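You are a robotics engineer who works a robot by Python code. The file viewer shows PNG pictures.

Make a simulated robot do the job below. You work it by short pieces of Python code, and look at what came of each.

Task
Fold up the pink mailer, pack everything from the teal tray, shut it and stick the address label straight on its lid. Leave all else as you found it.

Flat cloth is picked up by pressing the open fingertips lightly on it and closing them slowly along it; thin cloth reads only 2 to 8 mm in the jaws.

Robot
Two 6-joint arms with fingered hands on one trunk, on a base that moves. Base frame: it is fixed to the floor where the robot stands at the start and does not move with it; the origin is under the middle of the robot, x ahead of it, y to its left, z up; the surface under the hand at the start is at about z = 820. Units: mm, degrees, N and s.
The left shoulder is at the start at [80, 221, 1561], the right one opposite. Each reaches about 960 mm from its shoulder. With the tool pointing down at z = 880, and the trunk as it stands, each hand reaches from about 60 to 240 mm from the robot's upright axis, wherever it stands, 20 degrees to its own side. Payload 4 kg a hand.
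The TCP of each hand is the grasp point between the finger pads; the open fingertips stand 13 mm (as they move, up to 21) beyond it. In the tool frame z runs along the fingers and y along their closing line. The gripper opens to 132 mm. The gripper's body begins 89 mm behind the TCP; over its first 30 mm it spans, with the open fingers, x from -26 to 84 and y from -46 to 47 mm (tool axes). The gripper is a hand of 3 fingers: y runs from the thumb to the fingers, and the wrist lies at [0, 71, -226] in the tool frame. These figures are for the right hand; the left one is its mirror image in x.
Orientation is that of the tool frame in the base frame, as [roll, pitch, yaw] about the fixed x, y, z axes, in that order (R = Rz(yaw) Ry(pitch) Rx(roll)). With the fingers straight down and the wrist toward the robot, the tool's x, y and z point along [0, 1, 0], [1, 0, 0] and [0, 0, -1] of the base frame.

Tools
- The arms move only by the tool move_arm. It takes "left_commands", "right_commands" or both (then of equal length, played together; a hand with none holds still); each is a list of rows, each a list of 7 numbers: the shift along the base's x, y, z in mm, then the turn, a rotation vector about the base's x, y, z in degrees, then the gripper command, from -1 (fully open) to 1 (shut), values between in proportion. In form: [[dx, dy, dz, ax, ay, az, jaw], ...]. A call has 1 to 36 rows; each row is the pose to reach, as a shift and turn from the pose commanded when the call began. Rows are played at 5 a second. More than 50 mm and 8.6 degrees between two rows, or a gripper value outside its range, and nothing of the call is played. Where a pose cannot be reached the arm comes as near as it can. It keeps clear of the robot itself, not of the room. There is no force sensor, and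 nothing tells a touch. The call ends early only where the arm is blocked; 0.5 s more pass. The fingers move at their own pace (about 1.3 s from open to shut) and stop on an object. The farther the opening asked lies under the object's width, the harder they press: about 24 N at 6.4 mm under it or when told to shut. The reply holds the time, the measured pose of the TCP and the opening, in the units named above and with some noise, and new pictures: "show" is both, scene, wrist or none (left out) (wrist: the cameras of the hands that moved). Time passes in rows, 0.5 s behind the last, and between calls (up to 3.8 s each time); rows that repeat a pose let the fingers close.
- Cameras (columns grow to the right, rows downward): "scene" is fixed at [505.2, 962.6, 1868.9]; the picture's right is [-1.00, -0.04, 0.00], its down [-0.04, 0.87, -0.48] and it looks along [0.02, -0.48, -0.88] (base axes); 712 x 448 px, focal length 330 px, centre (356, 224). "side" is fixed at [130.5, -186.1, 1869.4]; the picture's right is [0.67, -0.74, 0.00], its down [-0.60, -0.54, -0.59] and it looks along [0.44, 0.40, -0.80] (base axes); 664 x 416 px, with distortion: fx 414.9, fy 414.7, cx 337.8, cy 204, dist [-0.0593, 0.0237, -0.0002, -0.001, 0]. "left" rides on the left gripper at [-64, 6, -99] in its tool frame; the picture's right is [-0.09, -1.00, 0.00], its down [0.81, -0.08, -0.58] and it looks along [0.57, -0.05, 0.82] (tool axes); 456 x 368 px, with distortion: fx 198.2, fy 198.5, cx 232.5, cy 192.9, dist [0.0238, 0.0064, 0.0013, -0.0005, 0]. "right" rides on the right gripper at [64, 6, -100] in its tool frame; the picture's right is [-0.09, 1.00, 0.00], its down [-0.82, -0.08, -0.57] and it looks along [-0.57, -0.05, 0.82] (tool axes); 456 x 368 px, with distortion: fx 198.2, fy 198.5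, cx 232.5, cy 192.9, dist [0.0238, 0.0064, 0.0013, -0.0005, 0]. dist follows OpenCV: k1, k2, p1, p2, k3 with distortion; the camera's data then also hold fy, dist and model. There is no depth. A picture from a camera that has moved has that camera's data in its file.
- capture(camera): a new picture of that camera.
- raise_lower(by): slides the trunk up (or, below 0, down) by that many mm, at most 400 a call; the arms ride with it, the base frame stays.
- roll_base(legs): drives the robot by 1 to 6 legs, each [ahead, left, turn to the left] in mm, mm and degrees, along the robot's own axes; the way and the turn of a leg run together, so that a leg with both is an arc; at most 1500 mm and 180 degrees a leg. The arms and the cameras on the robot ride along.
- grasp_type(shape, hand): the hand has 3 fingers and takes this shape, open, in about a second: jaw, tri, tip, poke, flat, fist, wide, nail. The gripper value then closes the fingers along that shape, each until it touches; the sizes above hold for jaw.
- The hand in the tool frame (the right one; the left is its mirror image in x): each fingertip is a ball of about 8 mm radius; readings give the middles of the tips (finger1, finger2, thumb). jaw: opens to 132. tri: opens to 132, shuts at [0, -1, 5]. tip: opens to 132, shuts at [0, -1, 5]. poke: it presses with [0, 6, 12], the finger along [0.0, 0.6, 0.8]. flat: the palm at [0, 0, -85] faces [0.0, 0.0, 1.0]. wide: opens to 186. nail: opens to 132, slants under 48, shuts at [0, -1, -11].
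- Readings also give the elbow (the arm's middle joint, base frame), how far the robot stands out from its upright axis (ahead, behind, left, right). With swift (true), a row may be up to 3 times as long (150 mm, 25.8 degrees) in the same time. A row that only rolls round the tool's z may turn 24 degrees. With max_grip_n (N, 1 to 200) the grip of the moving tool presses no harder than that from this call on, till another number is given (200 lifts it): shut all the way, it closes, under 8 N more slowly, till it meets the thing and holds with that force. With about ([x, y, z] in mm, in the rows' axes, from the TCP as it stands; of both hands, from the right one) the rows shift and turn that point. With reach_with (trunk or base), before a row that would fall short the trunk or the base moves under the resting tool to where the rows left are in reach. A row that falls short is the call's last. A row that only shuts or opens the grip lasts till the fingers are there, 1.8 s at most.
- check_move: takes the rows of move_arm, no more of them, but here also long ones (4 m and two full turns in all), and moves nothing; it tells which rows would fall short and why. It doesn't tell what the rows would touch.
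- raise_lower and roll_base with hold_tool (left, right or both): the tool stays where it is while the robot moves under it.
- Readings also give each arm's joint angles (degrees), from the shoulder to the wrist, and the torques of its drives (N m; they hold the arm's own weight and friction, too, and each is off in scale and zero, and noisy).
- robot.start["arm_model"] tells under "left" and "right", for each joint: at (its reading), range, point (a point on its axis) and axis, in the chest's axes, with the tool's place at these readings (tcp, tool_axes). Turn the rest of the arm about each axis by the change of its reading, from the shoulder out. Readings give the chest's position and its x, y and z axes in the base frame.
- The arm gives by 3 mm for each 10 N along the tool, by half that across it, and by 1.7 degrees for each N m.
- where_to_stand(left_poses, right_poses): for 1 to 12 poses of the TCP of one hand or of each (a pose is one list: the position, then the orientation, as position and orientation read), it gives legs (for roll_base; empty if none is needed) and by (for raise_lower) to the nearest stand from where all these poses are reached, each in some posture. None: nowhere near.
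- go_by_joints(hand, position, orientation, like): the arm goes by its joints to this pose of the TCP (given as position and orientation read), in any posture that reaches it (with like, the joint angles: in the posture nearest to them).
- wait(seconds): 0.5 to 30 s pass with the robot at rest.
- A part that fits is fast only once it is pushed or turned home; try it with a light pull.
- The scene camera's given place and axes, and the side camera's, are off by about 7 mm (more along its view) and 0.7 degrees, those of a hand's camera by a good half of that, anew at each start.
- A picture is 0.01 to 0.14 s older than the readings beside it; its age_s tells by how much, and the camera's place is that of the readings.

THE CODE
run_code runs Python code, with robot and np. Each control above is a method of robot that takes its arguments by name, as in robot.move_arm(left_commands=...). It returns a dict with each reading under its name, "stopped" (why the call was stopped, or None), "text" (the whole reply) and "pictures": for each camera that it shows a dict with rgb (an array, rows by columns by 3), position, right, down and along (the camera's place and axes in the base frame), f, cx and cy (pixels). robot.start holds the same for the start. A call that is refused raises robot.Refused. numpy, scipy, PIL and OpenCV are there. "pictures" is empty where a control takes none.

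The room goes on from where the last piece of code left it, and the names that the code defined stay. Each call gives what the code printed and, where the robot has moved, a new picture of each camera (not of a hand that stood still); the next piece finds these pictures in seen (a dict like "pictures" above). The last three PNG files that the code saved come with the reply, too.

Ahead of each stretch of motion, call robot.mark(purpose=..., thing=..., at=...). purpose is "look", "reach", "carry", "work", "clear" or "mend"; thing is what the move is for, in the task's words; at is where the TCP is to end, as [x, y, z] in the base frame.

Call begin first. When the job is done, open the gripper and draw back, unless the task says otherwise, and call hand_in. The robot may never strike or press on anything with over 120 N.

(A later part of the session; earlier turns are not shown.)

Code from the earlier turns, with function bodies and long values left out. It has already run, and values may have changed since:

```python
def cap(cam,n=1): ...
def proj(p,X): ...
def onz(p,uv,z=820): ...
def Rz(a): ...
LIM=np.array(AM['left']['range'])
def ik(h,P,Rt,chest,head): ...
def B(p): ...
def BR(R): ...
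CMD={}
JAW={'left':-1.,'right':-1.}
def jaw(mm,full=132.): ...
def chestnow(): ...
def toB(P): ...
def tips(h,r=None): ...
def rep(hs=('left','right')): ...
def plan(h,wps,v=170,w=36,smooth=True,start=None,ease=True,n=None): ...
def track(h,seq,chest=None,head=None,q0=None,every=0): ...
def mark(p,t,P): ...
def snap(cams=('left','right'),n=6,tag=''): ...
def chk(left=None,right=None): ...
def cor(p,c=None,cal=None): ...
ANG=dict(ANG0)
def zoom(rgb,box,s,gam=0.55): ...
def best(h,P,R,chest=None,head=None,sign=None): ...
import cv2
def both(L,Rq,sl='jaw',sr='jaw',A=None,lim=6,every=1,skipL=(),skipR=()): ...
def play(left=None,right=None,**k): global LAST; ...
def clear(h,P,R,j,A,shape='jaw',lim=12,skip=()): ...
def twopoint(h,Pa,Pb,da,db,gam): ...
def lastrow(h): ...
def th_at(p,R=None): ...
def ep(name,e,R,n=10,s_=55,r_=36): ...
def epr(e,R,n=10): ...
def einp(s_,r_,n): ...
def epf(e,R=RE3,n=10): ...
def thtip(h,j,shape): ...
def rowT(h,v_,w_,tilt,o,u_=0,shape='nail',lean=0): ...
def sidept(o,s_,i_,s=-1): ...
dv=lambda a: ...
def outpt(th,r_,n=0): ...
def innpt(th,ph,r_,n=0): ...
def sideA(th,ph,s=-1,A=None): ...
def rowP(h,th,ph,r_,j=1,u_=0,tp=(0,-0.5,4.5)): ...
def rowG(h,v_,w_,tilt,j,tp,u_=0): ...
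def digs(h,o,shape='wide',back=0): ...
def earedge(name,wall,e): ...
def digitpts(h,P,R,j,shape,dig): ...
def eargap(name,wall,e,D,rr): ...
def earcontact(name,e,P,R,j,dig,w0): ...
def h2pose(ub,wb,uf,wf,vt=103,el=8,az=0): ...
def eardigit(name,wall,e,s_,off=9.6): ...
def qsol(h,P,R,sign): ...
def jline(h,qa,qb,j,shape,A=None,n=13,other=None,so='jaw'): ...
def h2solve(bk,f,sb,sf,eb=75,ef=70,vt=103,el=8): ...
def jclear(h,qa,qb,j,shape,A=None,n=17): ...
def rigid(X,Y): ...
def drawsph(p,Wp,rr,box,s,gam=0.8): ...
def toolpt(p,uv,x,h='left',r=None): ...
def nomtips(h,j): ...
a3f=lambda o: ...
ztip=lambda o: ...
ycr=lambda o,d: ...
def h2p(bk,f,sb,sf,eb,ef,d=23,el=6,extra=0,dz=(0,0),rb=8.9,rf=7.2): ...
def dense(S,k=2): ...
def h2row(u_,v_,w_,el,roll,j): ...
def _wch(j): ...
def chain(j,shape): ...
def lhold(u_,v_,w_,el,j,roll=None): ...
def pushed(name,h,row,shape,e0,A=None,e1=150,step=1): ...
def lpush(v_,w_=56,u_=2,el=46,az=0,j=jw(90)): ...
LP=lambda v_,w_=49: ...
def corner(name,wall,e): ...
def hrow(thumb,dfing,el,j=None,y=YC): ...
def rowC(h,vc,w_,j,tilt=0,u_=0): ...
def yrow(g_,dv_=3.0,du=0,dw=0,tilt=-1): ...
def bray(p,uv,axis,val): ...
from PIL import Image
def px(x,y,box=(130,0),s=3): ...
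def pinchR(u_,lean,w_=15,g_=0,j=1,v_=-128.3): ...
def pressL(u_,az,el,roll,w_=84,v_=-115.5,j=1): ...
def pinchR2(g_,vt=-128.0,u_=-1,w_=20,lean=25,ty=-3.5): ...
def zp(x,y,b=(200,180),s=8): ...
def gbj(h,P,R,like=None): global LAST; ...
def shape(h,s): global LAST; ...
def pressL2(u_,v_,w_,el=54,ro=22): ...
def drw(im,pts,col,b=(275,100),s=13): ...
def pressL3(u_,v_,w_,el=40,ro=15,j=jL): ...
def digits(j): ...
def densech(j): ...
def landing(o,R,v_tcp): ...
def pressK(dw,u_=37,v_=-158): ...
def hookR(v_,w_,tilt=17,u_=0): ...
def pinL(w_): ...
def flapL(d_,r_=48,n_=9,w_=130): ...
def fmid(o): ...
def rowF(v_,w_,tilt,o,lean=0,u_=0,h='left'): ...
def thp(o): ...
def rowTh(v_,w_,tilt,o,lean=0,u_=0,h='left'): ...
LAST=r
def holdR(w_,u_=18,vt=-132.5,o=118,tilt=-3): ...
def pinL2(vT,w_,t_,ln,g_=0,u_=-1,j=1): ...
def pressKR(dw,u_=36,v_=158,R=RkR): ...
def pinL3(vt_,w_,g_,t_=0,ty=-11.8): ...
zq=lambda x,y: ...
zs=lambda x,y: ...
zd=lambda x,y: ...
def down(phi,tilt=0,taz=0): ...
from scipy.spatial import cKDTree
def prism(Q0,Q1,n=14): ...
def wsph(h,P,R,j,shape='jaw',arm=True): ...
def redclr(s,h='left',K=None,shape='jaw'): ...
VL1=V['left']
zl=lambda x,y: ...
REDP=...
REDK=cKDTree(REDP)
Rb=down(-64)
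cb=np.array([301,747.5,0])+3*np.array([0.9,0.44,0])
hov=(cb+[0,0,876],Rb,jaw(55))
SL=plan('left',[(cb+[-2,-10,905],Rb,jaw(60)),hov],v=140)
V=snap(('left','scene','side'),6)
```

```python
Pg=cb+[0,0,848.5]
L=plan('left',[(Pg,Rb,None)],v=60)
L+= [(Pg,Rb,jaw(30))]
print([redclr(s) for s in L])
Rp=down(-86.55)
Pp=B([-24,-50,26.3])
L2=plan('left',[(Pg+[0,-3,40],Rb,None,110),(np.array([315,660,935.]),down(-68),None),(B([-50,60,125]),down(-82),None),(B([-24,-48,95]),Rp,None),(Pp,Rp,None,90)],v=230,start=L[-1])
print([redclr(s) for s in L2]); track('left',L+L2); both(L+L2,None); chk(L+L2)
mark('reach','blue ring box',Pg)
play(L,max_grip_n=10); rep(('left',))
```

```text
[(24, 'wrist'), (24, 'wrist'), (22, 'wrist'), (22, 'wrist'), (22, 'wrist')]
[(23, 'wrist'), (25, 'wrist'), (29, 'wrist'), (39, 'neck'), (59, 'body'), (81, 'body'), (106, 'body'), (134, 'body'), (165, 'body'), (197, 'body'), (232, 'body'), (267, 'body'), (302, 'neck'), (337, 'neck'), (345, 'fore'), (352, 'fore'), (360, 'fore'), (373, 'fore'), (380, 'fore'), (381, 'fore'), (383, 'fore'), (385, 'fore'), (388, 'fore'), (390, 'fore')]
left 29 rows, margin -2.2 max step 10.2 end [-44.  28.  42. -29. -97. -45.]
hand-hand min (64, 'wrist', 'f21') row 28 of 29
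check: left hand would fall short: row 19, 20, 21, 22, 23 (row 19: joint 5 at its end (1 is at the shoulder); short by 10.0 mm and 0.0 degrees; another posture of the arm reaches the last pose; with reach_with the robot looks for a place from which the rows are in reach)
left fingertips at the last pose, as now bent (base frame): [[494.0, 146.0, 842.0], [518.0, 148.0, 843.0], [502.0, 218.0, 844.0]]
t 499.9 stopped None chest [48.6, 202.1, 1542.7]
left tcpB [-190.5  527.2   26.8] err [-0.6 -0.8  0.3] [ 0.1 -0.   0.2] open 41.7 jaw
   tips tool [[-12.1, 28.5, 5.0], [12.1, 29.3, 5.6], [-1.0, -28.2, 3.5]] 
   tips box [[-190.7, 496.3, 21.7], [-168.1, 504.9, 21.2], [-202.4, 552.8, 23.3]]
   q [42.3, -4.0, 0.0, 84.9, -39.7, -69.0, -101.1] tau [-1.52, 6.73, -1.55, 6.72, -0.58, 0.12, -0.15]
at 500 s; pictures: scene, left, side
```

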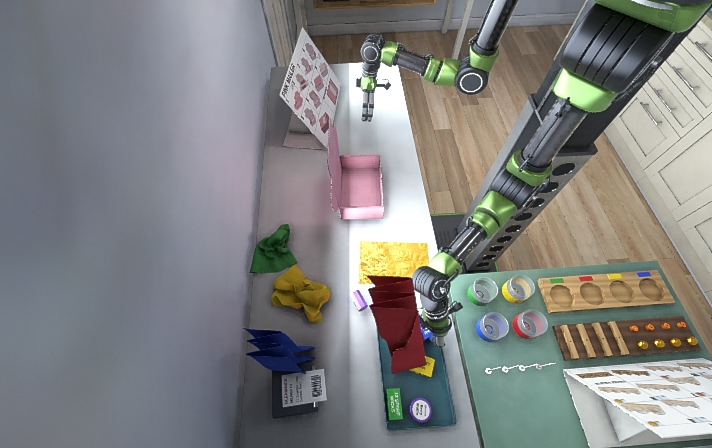

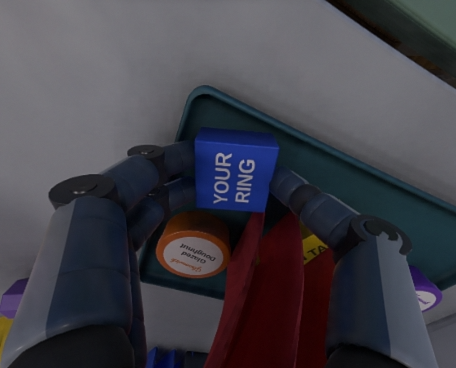

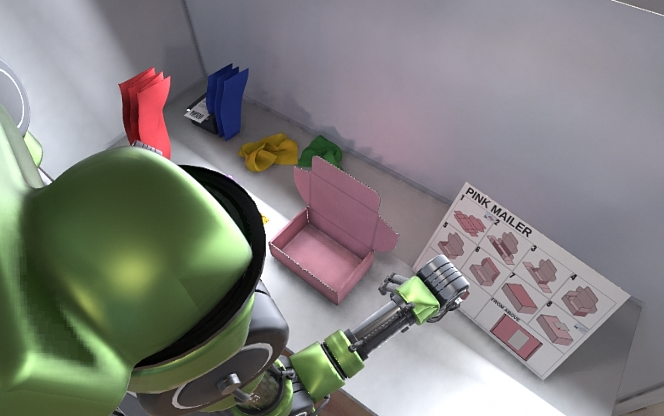

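```python
print(LIM)
track('left',L2,every=2)
for phi in (-176.5,-130,-86.5,-45,3.5,93.5):
    for w_ in (26,95):
        print(phi,w_,[(round(m),np.round(q[[0,1,3,4,5,6]])) for m,q in ik('left',B([-24,-50,w_]),down(phi),*chestnow())])
```

```text
[[-107.  107.]
 [ -66.  124.]
 [   0.    0.]
 [   2.  147.]
 [-164.  164.]
 [-115.  115.]
 [-172.  172.]]
left 0 [  42.   -4.   86.  -40.  -70. -102.] m 45
left 2 [  41.   -6.   94.  -38.  -75. -106.] m 40
left 4 [  31.  -13.  107.  -39.  -84. -104.] m 31
left 6 [ 17. -17. 111. -40. -92. -96.] m 23
left 8 [   2.  -16.  111.  -40. -101.  -86.] m 14
left 10 [ -12.  -11.  108.  -39. -108.  -78.] m 7
left 12 [ -23.   -4.  101.  -38. -114.  -72.] m 1
left 14 [ -31.    4.   92.  -36. -117.  -66.] m -2
left 16 [ -39.   14.   79.  -34. -116.  -59.] m -1
left 18 [ -43.   22.   62.  -31. -110.  -53.] m 5
left 20 [ -44.   24.   55.  -30. -106.  -50.] m 9
left 22 [-44.  27.  45. -29. -99. -46.] m 16
left 23 [-44.  28.  42. -29. -97. -45.] m 18
left 24 rows, margin -2.2 max step 10.2 end [-44.  28.  42. -29. -97. -45.]
-176.5 26 [(47, array([ -43.,    7.,   71.,  -33.,  -51., -125.])), (17, array([-43.,   7.,  71., 147.,  51.,  55.]))]
-176.5 95 [(40, array([ -43.,    5.,   86.,  -29.,  -62., -132.])), (13, array([-43.,   5.,  86., 151.,  62.,  48.]))]
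-130 26 [(36, array([-46.,  17.,  59., -41., -79., -80.])), (25, array([-46.,  17.,  59., 139.,  79., 100.]))]
-130 95 [(26, array([-46.,  13.,  75., -40., -89., -89.])), (24, array([-46.,  13.,  75., 140.,  89.,  91.]))]
-86.5 26 [(18, array([-44.,  28.,  41., -29., -97., -45.])), (13, array([-44.,  28.,  41., 151.,  97., 135.]))]
-86.5 95 [(4, array([ -44.,   22.,   62.,  -31., -111.,  -53.])), (4, array([-44.,  22.,  62., 149., 111., 127.]))]
-45 26 [(12, array([ -39.,   37.,   25.,   -8., -101.,  -11.])), (-8, array([-39.,  37.,  25., 172., 101., 169.]))]
-45 95 [(-6, array([ -39.,   27.,   54.,   -9., -121.,  -14.])), (-7, array([-39.,  27.,  54., 171., 121., 166.]))]
3.5 26 [(14, array([ -33.,   33.,   33.,   20., -101.,   28.])), (4, array([ -33.,   33.,   33., -160.,  101., -152.]))]
3.5 95 [(-2, array([ -33.,   25.,   57.,   22., -117.,   35.])), (-2, array([ -33.,   25.,   57., -158.,  117., -145.]))]
93.5 26 [(52, array([-29.,  11.,  67.,  40., -63., 103.])), (24, array([ -29.,   11.,   67., -140.,   63.,  -77.]))]
93.5 95 [(42, array([-29.,   8.,  82.,  37., -73., 112.])), (21, array([ -29.,    8.,   82., -143.,   73.,  -68.]))]
at 500 s; pictures: none, as the robot has not moved
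```

```python
L2=plan('left',[(Pg+[0,-3,40],Rb,None,110),(np.array([315,660,935.]),down(-72),None),(B([-50,60,125]),down(-92,9,150),None),(B([-24,-46,92]),down(-90,6,150),None),(Pp,Rp,None,90)],v=230)
print([redclr(s)[0] for s in L2]); track('left',L2); both(L2,None,lim=10)
if chk(L2):
    mark('carry','blue ring box',Pp); play(L2); rep(('left',))
```

```text
[23, 25, 29, 38, 57, 79, 103, 130, 160, 191, 223, 255, 288, 321, 351, 353, 359, 367, 375, 377, 379, 383, 387, 390]
left 24 rows, margin 7.2 max step 10.4 end [-44.  28.  42. -29. -97. -45.]
hand-hand min (64, 'wrist', 'f21') row 23 of 24
  left 22 f21/iR:9 f11/iR:9
  left 23 f11/iR:8 f21/iR:8 f11/sR:10 f21/sR:10
check: ok
t 506.0 stopped None chest [48.6, 199.9, 1541.4]
left tcpB [-23.4 -49.   26. ] err [ 0.6  1.  -0.3] [ 0.   0.  -0.1] open 39.8 jaw
   tips tool [[-12.7, 28.5, 4.9], [12.7, 28.0, 4.9], [-0.1, -29.2, 3.8]] 
   tips box [[-36.1, -77.5, 21.1], [-10.7, -77.0, 21.1], [-23.5, -19.8, 22.2]]
   q [-43.8, 26.4, 0.0, 44.5, -29.1, -98.6, -45.6] tau [-0.95, 15.69, -1.14, 6.27, -0.49, -0.39, -0.18]
at 506 s; pictures: scene, left, side
```

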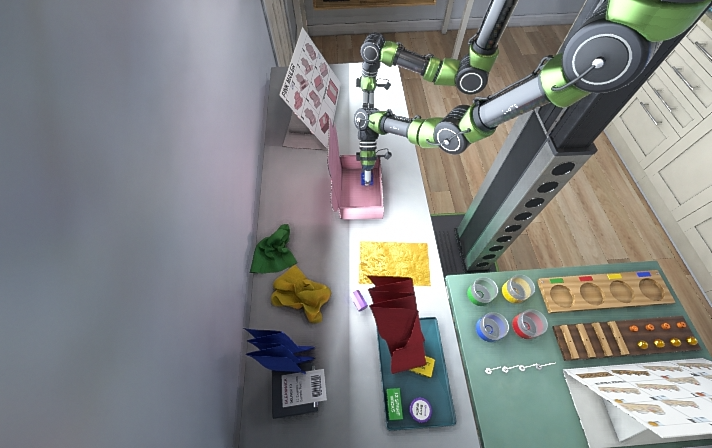

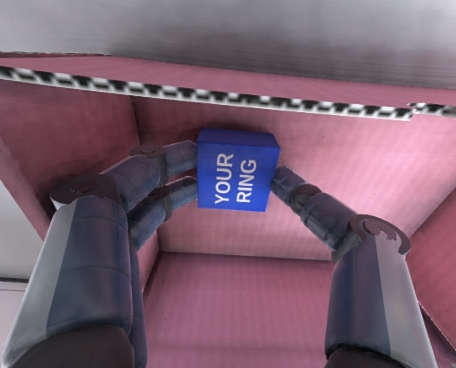

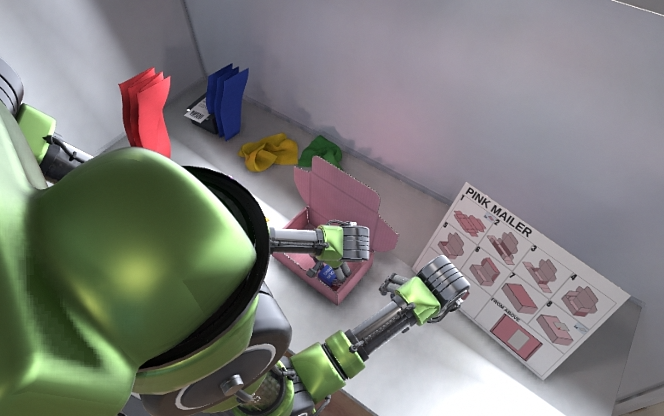

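```python
VH=V['left']
Sq2=cap('scene',8); Sq2['cam']='scene'
def drawpts(p,P,s=2,col=(255,255,0),box=None,gam=0.7,im=None):
    q=cor(p); x0,y0,x1,y1=box or (0,0,p['rgb'].shape[1],p['rgb'].shape[0])
    if im is None: im=zoom(p['rgb'],(x0,y0,x1,y1),s,gam)
    uv=(proj(q,P)+0.5-[x0,y0])*s-0.5
    for u_,v_ in uv:
        if 0<=u_<im.shape[1] and 0<=v_<im.shape[0]: cv2.circle(im,(int(round(u_)),int(round(v_))),1,col,-1)
    return im
def circ(c,r,z,n=48): t=np.linspace(0,2*np.pi,n); return np.c_[c[0]+r*np.cos(t),c[1]+r*np.sin(t),np.full(n,z)]
print(REDP.shape, VL1['position'],VH['position'])
for nm,p in (('a',VH),('b',VL1)):
    im=drawpts(p,REDP[::3],3); im=drawpts(p,np.r_[circ((374,755),28,852),circ((374,755),28,825)],3,(0,255,0),im=im)
    Image.fromarray(im).save(nm+'.png')
Image.fromarray(drawpts(Sq2,REDP[::3],6,box=(340,260,470,440))).save('c.png')
```

```text
(8880, 3) [ 231.9  656.6 1050.3] [247.3 713.7 976.4]
at 506 s; pictures: a.png, b.png, c.png
```

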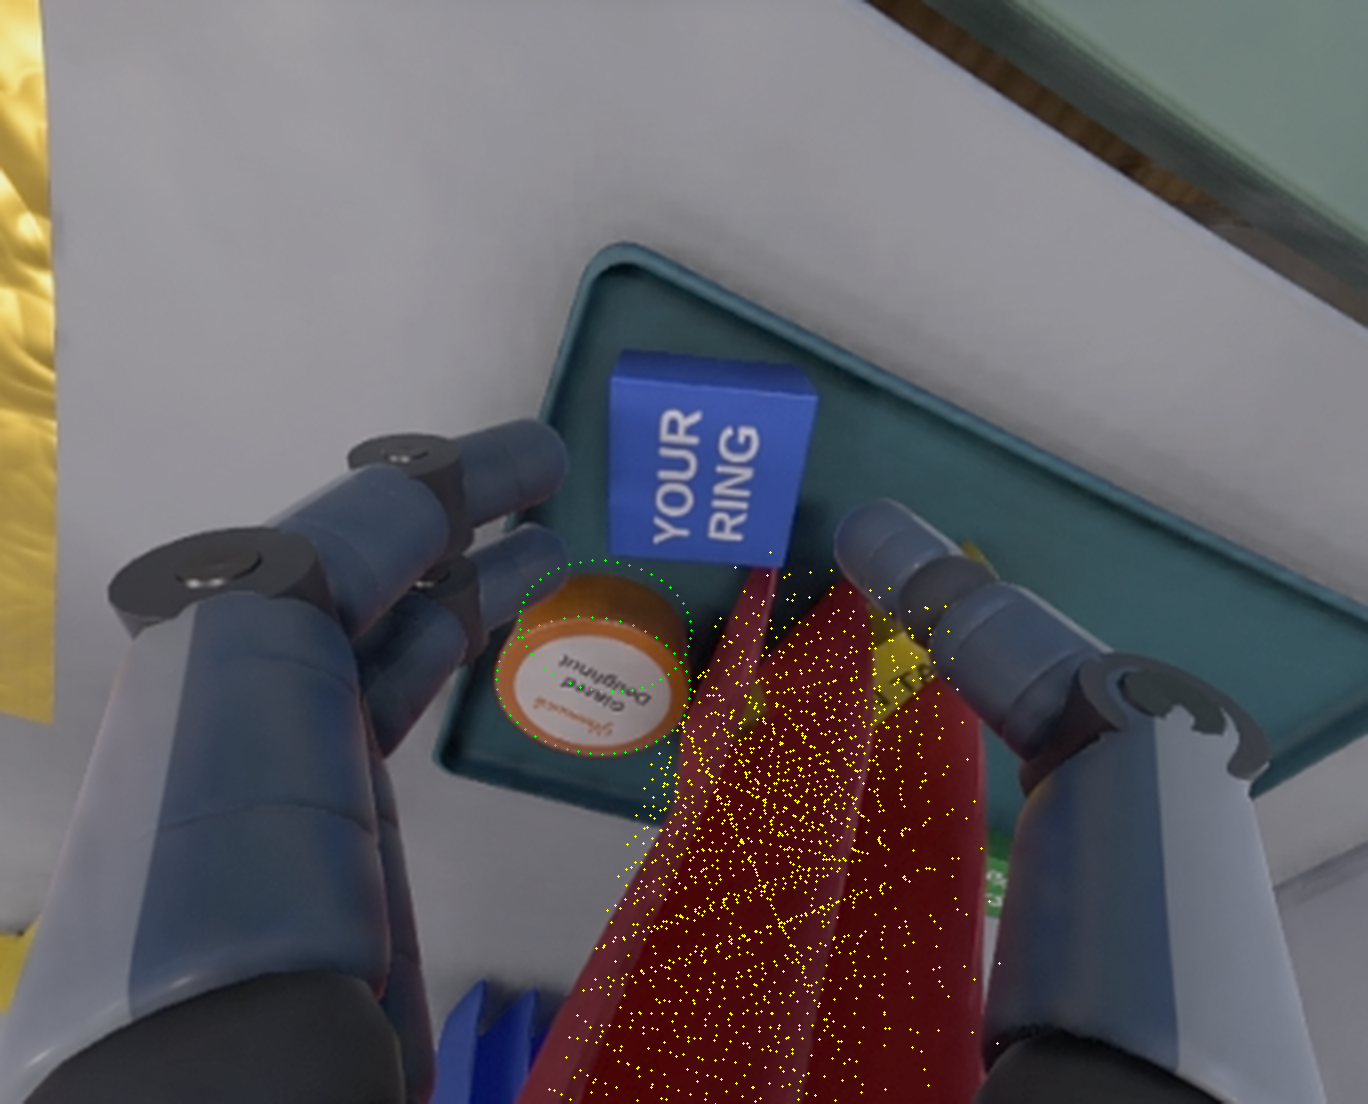

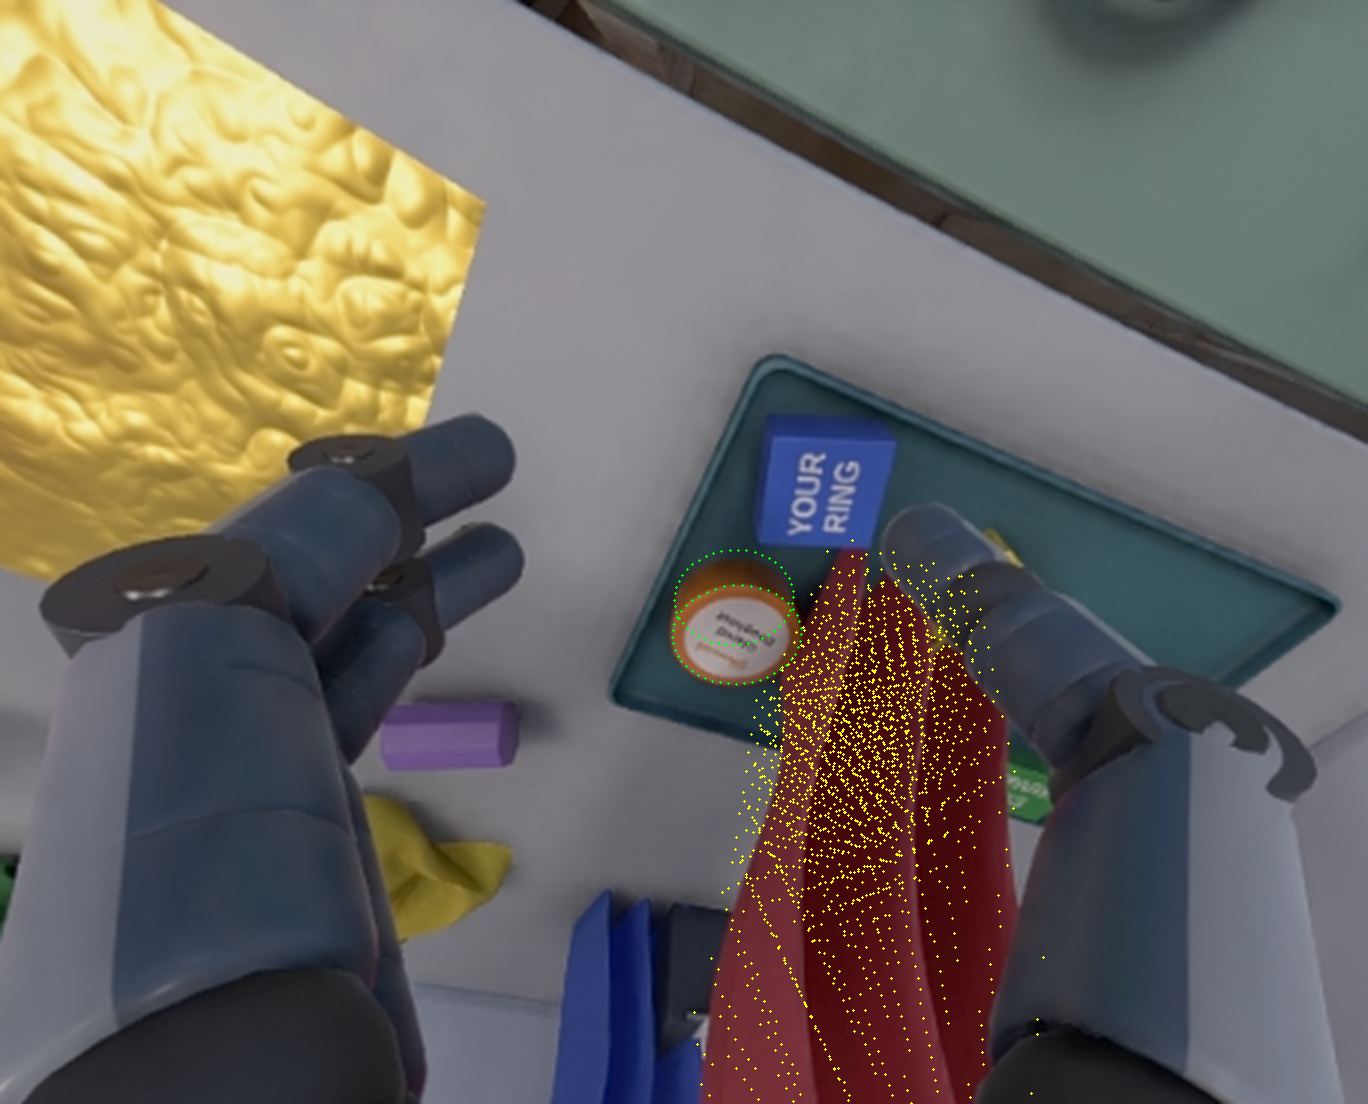

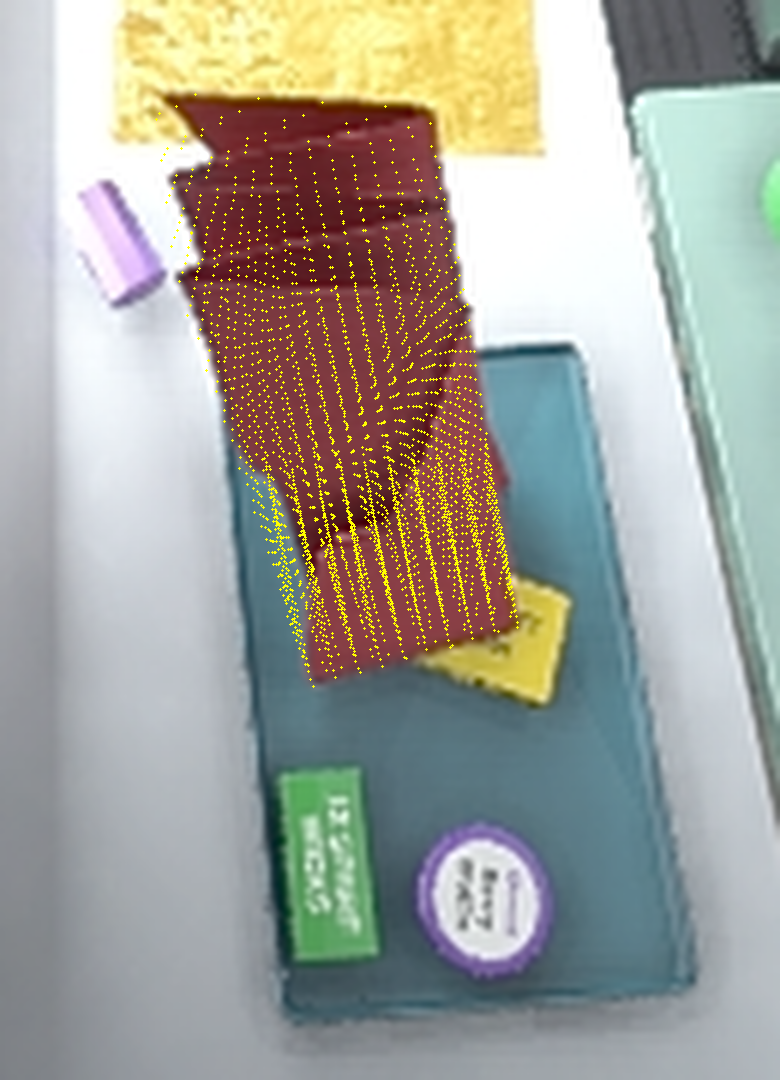

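```python
co=np.array([374,755,0.])
res=[]
for taz in (-60,-75,-90,-105,-120,-135,-150):
    for tilt in (10,15,20,25,30,35,40):
        for sg in (1,-1):
            R=down(taz+90*sg,tilt,taz); P=co+[0,0,843]-R@np.array([0,0,4.5])
            nm,X,rr=wsph('left',P,R,jaw(68)); d=REDK.query(X)[0]-rr; 
            m=np.array([not n.endswith('tip') and n[-1] not in '2' for n in nm])
            s=ik('left',P,R,*chestnow())
            res.append((taz,tilt,sg,round(d.min()),nm[d.argmin()],round(d[m].min()),np.array(nm)[m][d[m].argmin()],[(round(a),int(np.sign(q[5]))) for a,q in s]))
for r in res:
    if r[5]>4: print(r)
```

```text
(-60, 30, 1, 0, 'f2tip', 6, 'f21', [(6, -1), (0, 1)])
(-60, 35, 1, 0, 'f2tip', 8, 'f21', [(7, -1), (5, 1)])
(-60, 40, 1, 1, 'f2tip', 10, 'f21', [(9, -1), (9, 1)])
(-60, 40, -1, 7, 'cam', 7, 'cam', [(39, 1), (12, -1)])
(-75, 20, 1, 9, 'wrist', 9, 'wrist', [(9, -1), (7, 1)])
(-75, 25, 1, 10, 'f2tip', 15, 'f21', [(9, -1), (2, 1)])
(-75, 30, 1, 10, 'f2tip', 18, 'f21', [(10, -1), (-3, 1)])
(-75, 35, 1, 10, 'f2tip', 20, 'f21', [(11, -1), (-8, 1)])
(-75, 40, 1, 11, 'f2tip', 23, 'f21', [(11, -1), (-3, 1)])
(-75, 40, -1, 6, 'cam', 6, 'cam', [(23, 1), (-3, -1)])
(-90, 15, 1, 5, 'neck', 5, 'neck', [(13, -1), (13, 1)])
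(-90, 20, 1, 13, 'thtip', 17, 'body', [(15, -1), (15, 1)])
(-90, 25, 1, 13, 'thtip', 22, 'th1', [(16, -1), (15, 1)])
(-90, 30, 1, 13, 'thtip', 24, 'th1', [(17, -1), (9, 1)])
(-90, 35, 1, 13, 'thtip', 26, 'th1', [(18, -1), (4, 1)])
(-90, 40, 1, 13, 'thtip', 28, 'th1', [(18, -1), (-2, 1)])
(-105, 20, 1, 2, 'thtip', 10, 'th1', [(23, -1), (23, 1)])
(-105, 25, 1, 2, 'thtip', 12, 'th1', [(25, -1), (25, 1)])
(-105, 30, 1, 2, 'thtip', 14, 'th1', [(27, -1), (21, 1)])
(-105, 35, 1, 2, 'thtip', 16, 'th1', [(28, -1), (15, 1)])
(-105, 40, 1, 2, 'thtip', 18, 'th1', [(29, -1), (9, 1)])
(-120, 35, 1, -4, 'th2', 5, 'th1', [(41, -1), (26, 1)])
(-120, 40, 1, -4, 'th2', 7, 'th1', [(44, -1), (19, 1)])
at 506 s; pictures: none, as the robot has not moved
```

```python
Ro=down(1,22,-89); Po=co+[0,0,842]-Ro@np.array([0,0,4.5])
Ppre=Po+[0,-16,38]
L=[(Pp,Rp,jaw(54))]
L+=plan('left',[(B([-24,-46,92]),down(-90,6,150),None,130),(B([-55,50,122]),down(-80,12,170),jaw(60)),(np.array([400,560,935.]),down(-25,18,-125),jaw(68)),(Ppre+[2,-40,25],down(0,22,-92),None),(Ppre,Ro,None,120)],v=250,w=40,start=L[-1])
print([redclr(s)[0] for s in L]); track('left',L,every=3); both(L,None,lim=8)
ok=chk(L)
Rpo=Rz(-87.55)@Ro; Ppo=B([41,-46,842-825+1.5+0.7])-Rpo@np.array([0,0,4.5])
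print(clear('left',Ppo,Rpo,jaw(66),ANG,lim=20), best('left',Ppo,Rpo,sign=-1))
```

```text
[391, 387, 382, 378, 375, 368, 361, 357, 354, 341, 314, 288, 263, 238, 214, 190, 164, 134, 104, 78, 59, 42, 30, 25]
left 0 [-43.  27.  43. -29. -98. -46.] m 17
left 3 [ -44.   18.   66.  -32. -106.  -53.] m 9
left 6 [ -39.    4.   91.  -35. -112.  -53.] m 3
left 9 [ -30.   -5.  101.  -36. -115.  -47.] m 0
left 12 [ -17.   -9.  104.  -36. -116.  -41.] m -1
left 15 [  -1.   -9.  104.  -36. -116.  -37.] m -1
left 18 [  15.   -4.   96.  -37. -114.  -34.] m 1
left 21 [  25.    4.   82.  -38. -111.  -28.] m 4
left 23 [  28.    6.   77.  -38. -107.  -28.] m 8
left 24 rows, margin -1.3 max step 10.2 end [  28.    6.   77.  -38. -107.  -28.]
hand-hand min (64, 'wrist', 'f21') row 0 of 24
  left 0 f11/iR:2 f21/iR:2 f11/sR:3 f21/sR:3 f10/iR:8 f20/iR:8 f11/eFR:8
  left 1 f21/iR:5 f11/iR:5 f21/sR:6 f11/sR:6
check: left hand would fall short: row 11, 12, 13, 14, 15 (row 11: joint 5 at its end (1 is at the shoulder); short by 10.0 mm and 2.0 degrees; another posture of the arm reaches the last pose; with reach_with the robot looks for a place from which the rows are in reach)
left fingertips at the last pose, as now bent (base frame): [[402.0, 729.0, 875.0], [402.0, 751.0, 884.0], [345.0, 738.0, 880.0]]
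f11/iR:4 f21/iR:4 f1tip/base:5 f21/sR:5 f1tip/table:6 cam/F:7 f10/iR:8 f20/iR:9 f21/eBR:9 f11/eBR:9 f10/sR:9 f11/sR:9 f12/base:9 f20/sR:10 f12/iR:10 f22/iR:10 thtip/base:10 f12/table:11 f11/oR:12 f21/oR:12 thtip/table:12 f2tip/base:14 f11/eFR:14 f12/eBR:15 f22/eBR:15 th2/base:15 f2tip/table:15 f10/oR:16 f20/eBR:16 th2/table:16 f10/eBR:16 f20/oR:17 f1tip/iR:17 f2tip/iR:17 f2tip/Bk:18 f12/oR:18 f22/oR:18 f22/base:18 f22/Bk:20 f22/table:20 (28.502783071454942, array([-44.63,  24.86,   0.  ,  42.86, -42.08, -86.5 , -29.52]))
at 506 s; pictures: scene, side
```

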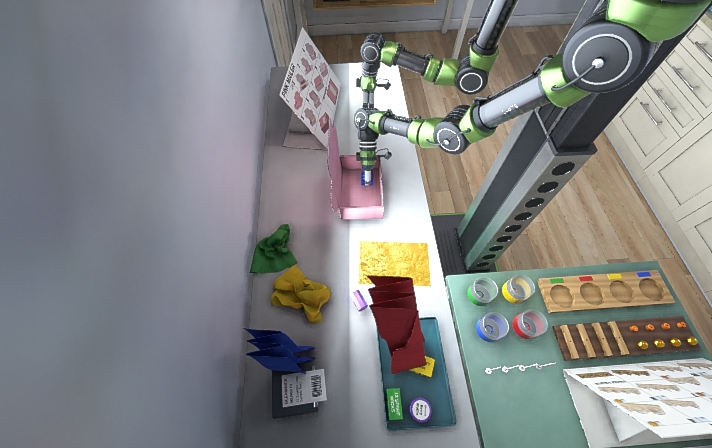

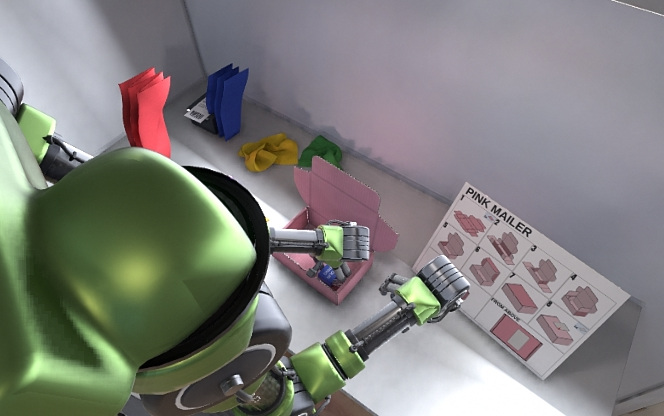

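```python
L=[(Pp,Rp,jaw(52))]
L+=plan('left',[(B([-24,-44,92]),down(-90,8,150),None,130),(B([-45,60,112]),down(-82,18,170),jaw(58)),(B([-70,170,105]),down(-62,21,-170),None),(np.array([400,560,903.]),down(-25,24,-130),jaw(68)),(Ppre+[2,-40,12],down(0,23,-95),None),(Ppre,Ro,None,120)],v=250,w=40,start=L[-1])
print([redclr(s)[0] for s in L]); track('left',L,every=3); both(L,None,lim=12)
if chk(L):
    mark('clear','blue ring box',B([-24,-44,92])); 
    robot.mark(purpose='reach',thing='orange tin',at=[float(round(x)) for x in Po])
    play(L); rep(('left',))
    V=snap(('left',),6)
    im=drawpts(V['left'],np.r_[circ((374,755),28,852),circ((374,755),28,825)],3,(0,255,0)); Image.fromarray(im).save('a.png')
```

```text
[391, 386, 381, 377, 374, 368, 362, 358, 357, 340, 314, 289, 268, 249, 231, 213, 193, 170, 142, 112, 85, 63, 45, 31, 25]
left 0 [-43.  27.  43. -29. -98. -46.] m 17
left 3 [ -44.   17.   68.  -32. -105.  -52.] m 10
left 6 [ -40.    3.   90.  -36. -106.  -51.] m 9
left 9 [ -30.   -8.  101.  -37. -105.  -45.] m 10
left 12 [ -19.  -12.  103.  -37. -106.  -37.] m 9
left 15 [  -7.  -12.  101.  -36. -107.  -30.] m 8
left 18 [   8.   -9.   96.  -36. -108.  -28.] m 7
left 21 [  22.    1.   85.  -37. -110.  -26.] m 5
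left 24 [  28.    6.   77.  -38. -107.  -28.] m 8
left 25 rows, margin 4.9 max step 10.4 end [  28.    6.   77.  -38. -107.  -28.]
hand-hand min (64, 'wrist', 'f21') row 0 of 25
  left 0 f11/iR:2 f21/iR:2 f11/sR:4 f21/sR:4 f10/iR:8 f20/iR:8 f11/eFR:8 f10/sR:8 f20/sR:8 f11/oR:10 f21/oR:10 f21/eFR:11 f12/iR:12 f22/iR:12 f1tip/base:12 f2tip/base:12
  left 1 f21/iR:5 f11/iR:6 f21/sR:6 f11/sR:7 f22/iR:12
check: ok
t 513.0 stopped None chest [48.4, 202.2, 1541.3]
left tcpB [-119.7  512.4   60.8] err [ 0.7  0.1 -1.4] [-0.1 -0.2  0. ] open 67.2 jaw
   tips tool [[-12.3, 42.0, 4.5], [12.7, 42.0, 4.3], [0.3, -43.3, 4.3]] 
   tips box [[-78.1, 500.9, 52.2], [-77.2, 524.0, 61.7], [-162.9, 516.1, 56.8]]
   q [27.8, 5.5, 0.0, 77.6, -37.7, -107.3, -27.9] tau [-1.85, 9.37, -1.58, 6.27, -0.5, -0.13, -0.04]
at 513 s; pictures: scene, left, side, a.png
```

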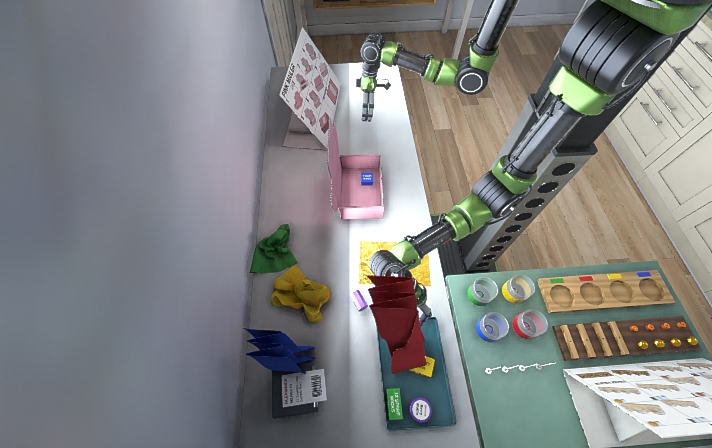

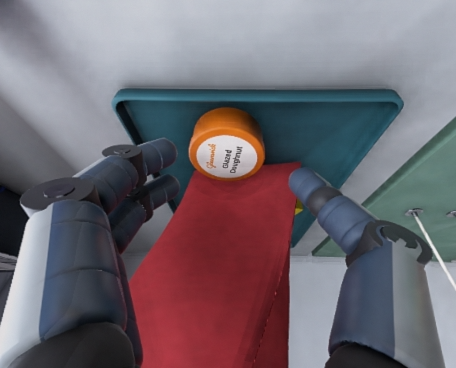

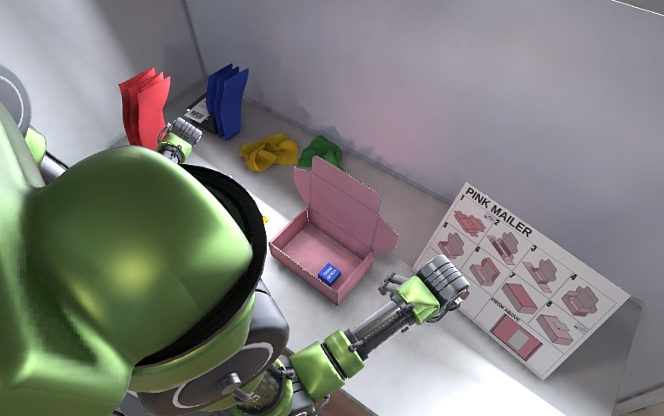

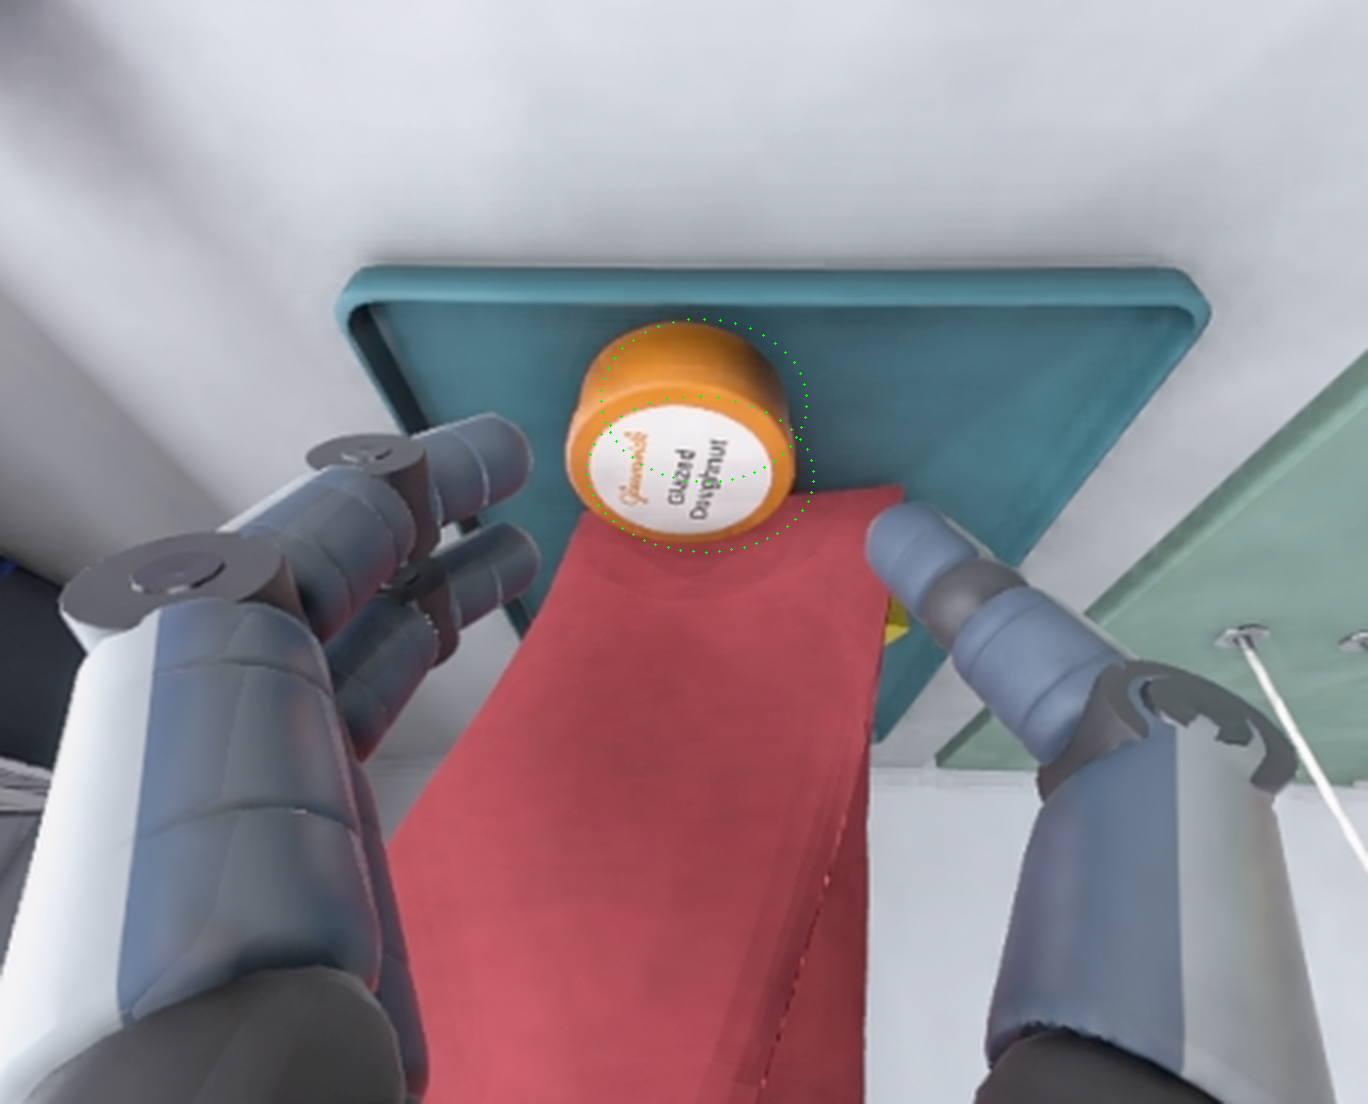

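```python
VO=V['left']
from scipy.optimize import least_squares
def orange_outline(p,c,r):
    f=p['rgb'].astype(float); m=((f[...,0]>1.45*f[...,2])&(f[...,1]>0.38*f[...,0])&(f[...,1]<0.8*f[...,0])).astype(np.uint8)
    yy,xx=np.mgrid[:m.shape[0],:m.shape[1]]; m[(xx-c[0])**2+(yy-c[1])**2>r*r]=0
    cs,hier=cv2.findContours(cv2.resize(m.astype(np.float32),None,fx=4,fy=4,interpolation=cv2.INTER_LINEAR).__gt__(0.5).astype(np.uint8),cv2.RETR_CCOMP,cv2.CHAIN_APPROX_NONE)
    holes=[c_ for c_,h in zip(cs,hier[0]) if h[3]>=0]
    h=max(holes,key=cv2.contourArea); return (cv2.convexHull(h)[:,0,:]+0.5)/4-0.5
S=[]
for p,c,r in ((VO,(226,150),50),(VH,(198,222),42),(VL1,(245,208),30)):
    try: S.append((cor(p),orange_outline(p,c,r)))
    except Exception as e: print(e)
def resid(x):
    out=[]
    for q,uv in S:
        X=onz(q,uv,x[2]); out+=list((np.hypot(X[:,0]-x[0],X[:,1]-x[1])-x[3])/np.sqrt(len(uv)))
    return out
r=least_squares(resid,[374,755,852,22]); print(len(S),r.x,np.linalg.norm(r.fun))
for q,uv in S:
    X=onz(q,uv,r.x[2]); rr=least_squares(lambda x:np.hypot(X[:,0]-x[0],X[:,1]-x[1])-x[2],[374,755,22]); print(rr.x)
x=r.x
Image.fromarray(drawpts(VO,np.r_[circ(x,28,x[2]),circ(x,27,825)],3,(0,255,0))).save('a.png')
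print(onz(cor(VO),[zp(903,487,(0,0),3),zp(790,495,(0,0),3),zp(585,515,(0,0),3)],826))
```

```text
3 [378.7  756.67 848.42  23.48] 0.8829205184928561
[379.   756.61  23.49]
[379.25 756.38  23.53]
[377.84 757.08  23.36]
[[309.37 775.65 826.  ]
 [342.91 784.1  826.  ]
 [408.87 803.74 826.  ]]
at 513 s; pictures: a.png
```

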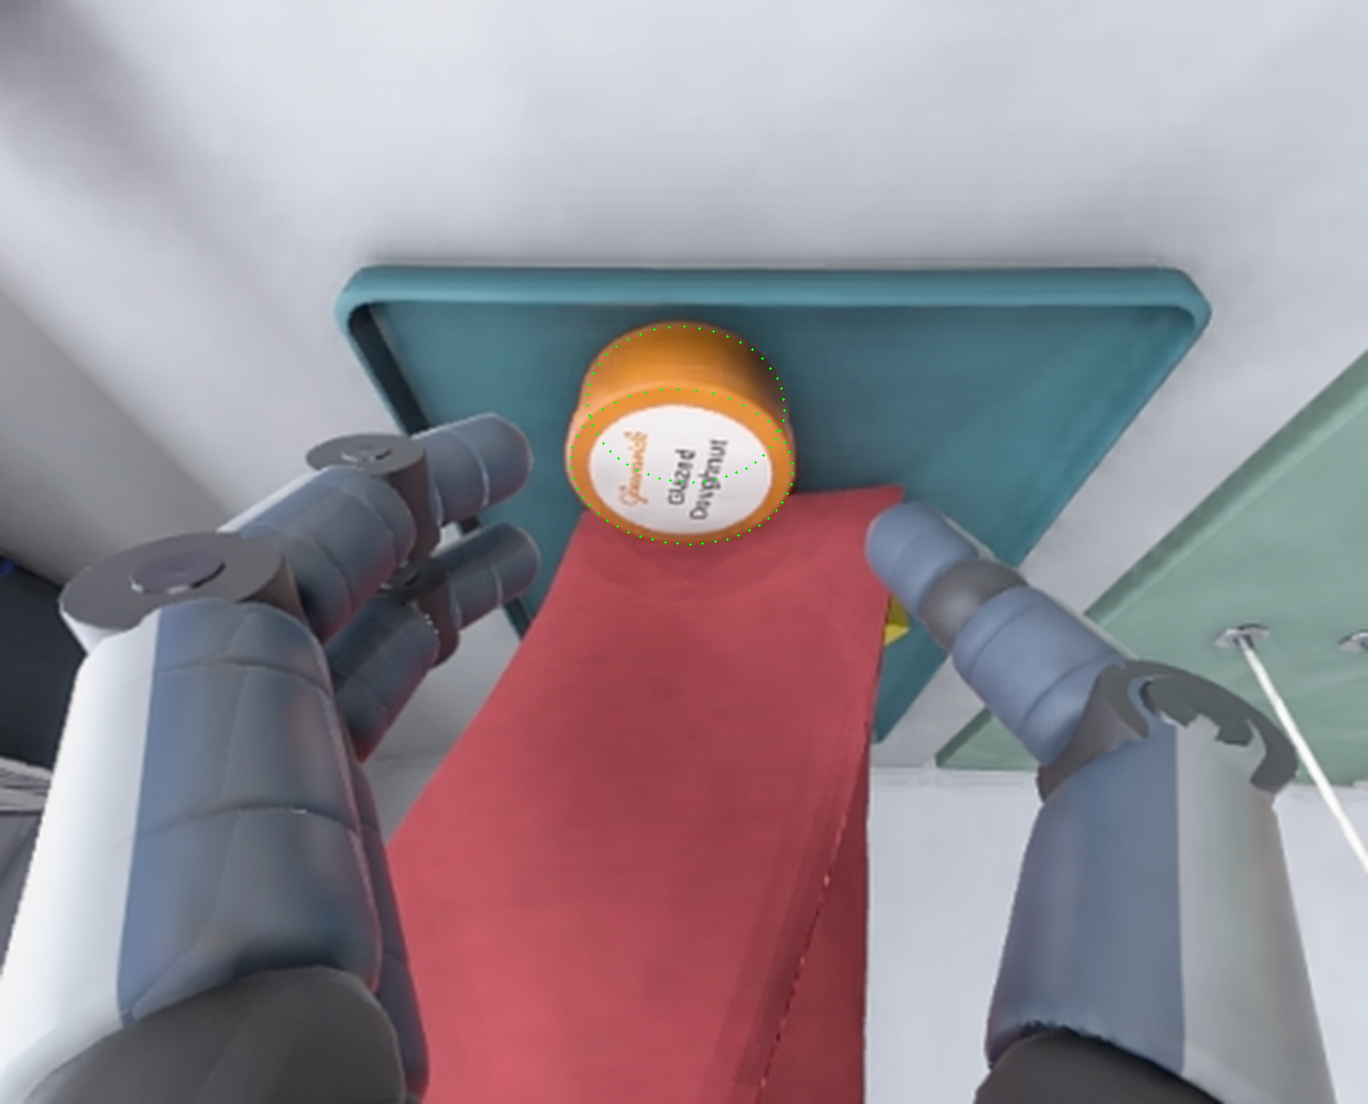

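```python
co=np.array([378.9,756.6,0.]); Po=co+[0,0,840.5]-Ro@np.array([0,0,4.5])+[-0.5,0,0.5]
L=plan('left',[(Po+[0,-5,20],Ro,None),(Po,Ro,None)],v=70); L+=[(Po,Ro,jaw(42))]
print([redclr(s) for s in L])
mark('reach','orange tin',Po); play(L,max_grip_n=10); rep(('left',))
```

```text
[(21, 'thtip'), (16, 'thtip'), (14, 'thtip'), (11, 'thtip'), (12, 'thtip'), (15, 'th2')]
t 515.2 stopped None chest [48.5, 202.4, 1541.3]
left tcpB [-114.2  529.5   21. ] err [ 0.8 -0.1 -2.2] [-0.2 -0.2  0. ] open 51.6 jaw
   tips tool [[-12.3, 33.6, 4.8], [11.6, 34.1, 4.5], [-0.3, -34.6, 3.8]] 
   tips box [[-81.0, 518.5, 12.1], [-79.6, 540.5, 21.2], [-148.7, 532.1, 17.2]]
   q [29.5, 9.8, 0.0, 65.3, -37.1, -100.0, -24.4] tau [-1.49, 11.58, -1.44, 6.5, -0.67, -0.28, -0.1]
at 515 s; pictures: scene, left, side
```

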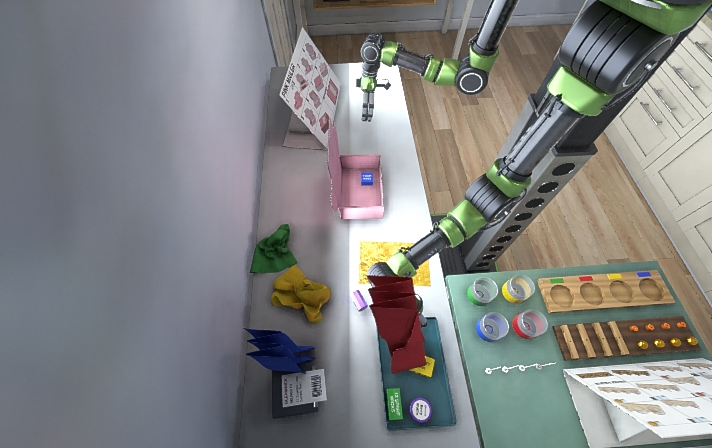

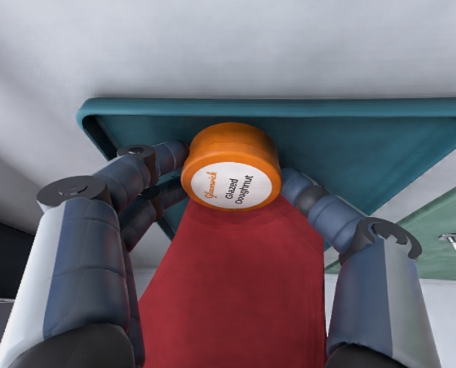

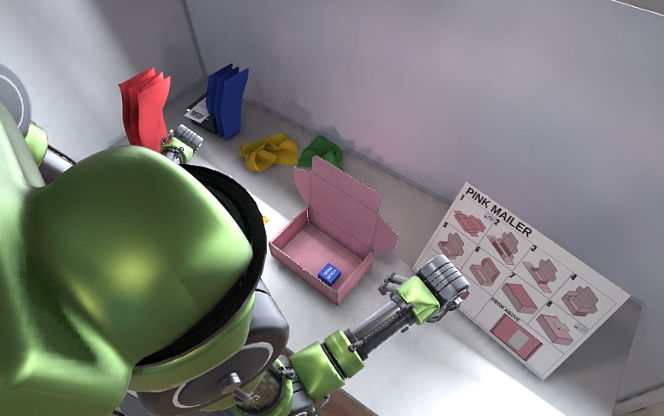

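```python
Rpo=Rz(-87.55)@Ro; Ppo=B([38,-42,16.3])-Rpo@np.array([0,0,4.5])
print(toB(Ppo))
L=plan('left',[(Po+[0,-8,28],Ro,None,100),(Po+[3,-60,52],down(-2,23,-97),None),(np.array([405,560,908.]),down(-28,24,-132),None),(B([-55,175,108]),down(-64,23,-168),None),(B([-5,50,112]),down(-82,22,-178),None),(Ppo+BR(np.eye(3))@[-8,6,68],Rpo,None),(Ppo+BR(np.eye(3))@[-1,1,25],Rpo,None,130),(Ppo,Rpo,None,80)],v=240,w=40)
print([redclr(s)[0] for s in L]); track('left',L,every=3); both(L,None,lim=10)
if chk(L):
    mark('carry','orange tin',Ppo); play(L); rep(('left',))
```

```text
[ 36.31 -42.    20.47]
[13, 16, 37, 73, 104, 135, 163, 188, 210, 231, 253, 278, 305, 337, 353, 356, 361, 372, 378, 381, 384, 387, 388]
left 0 [  29.   10.   67.  -37. -102.  -25.] m 13
left 3 [  20.   -1.   87.  -37. -110.  -27.] m 5
left 6 [   3.  -10.   99.  -37. -107.  -30.] m 8
left 9 [ -12.  -12.  103.  -38. -106.  -34.] m 9
left 12 [ -25.   -9.  102.  -39. -103.  -42.] m 12
left 15 [ -37.    2.   90.  -42. -102.  -46.] m 13
left 18 [-45.  18.  65. -42. -97. -39.] m 18
left 21 [-45.  24.  45. -42. -87. -30.] m 28
left 22 [-45.  24.  43. -42. -86. -29.] m 29
left 23 rows, margin 5.3 max step 11.0 end [-45.  24.  43. -42. -86. -29.]
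hand-hand min (68, 'wrist', 'f11') row 22 of 23
  left 21 f1tip/base:7 cam/F:8 f1tip/table:9
  left 22 f1tip/base:2 cam/F:3 f1tip/table:3 f12/base:6 thtip/base:7 f12/table:8 thtip/table:9
check: ok
t 520.4 stopped None chest [46.4, 199.8, 1541.5]
left tcpB [ 38.1 -43.1  21. ] err [ 1.7 -1.1  0.5] [ 0.1  0.  -0.1] open 50.8 jaw
   tips tool [[-12.2, 33.3, 6.0], [11.6, 34.1, 4.5], [-0.3, -34.6, 3.8]] 
   tips box [[28.9, -76.3, 10.8], [50.4, -77.2, 21.1], [39.3, -8.5, 17.4]]
   q [-45.0, 24.2, 0.0, 43.9, -42.0, -86.8, -29.4] tau [-0.91, 14.15, -1.44, 4.63, -0.19, -0.11, -0.22]
at 520 s; pictures: scene, left, side
```

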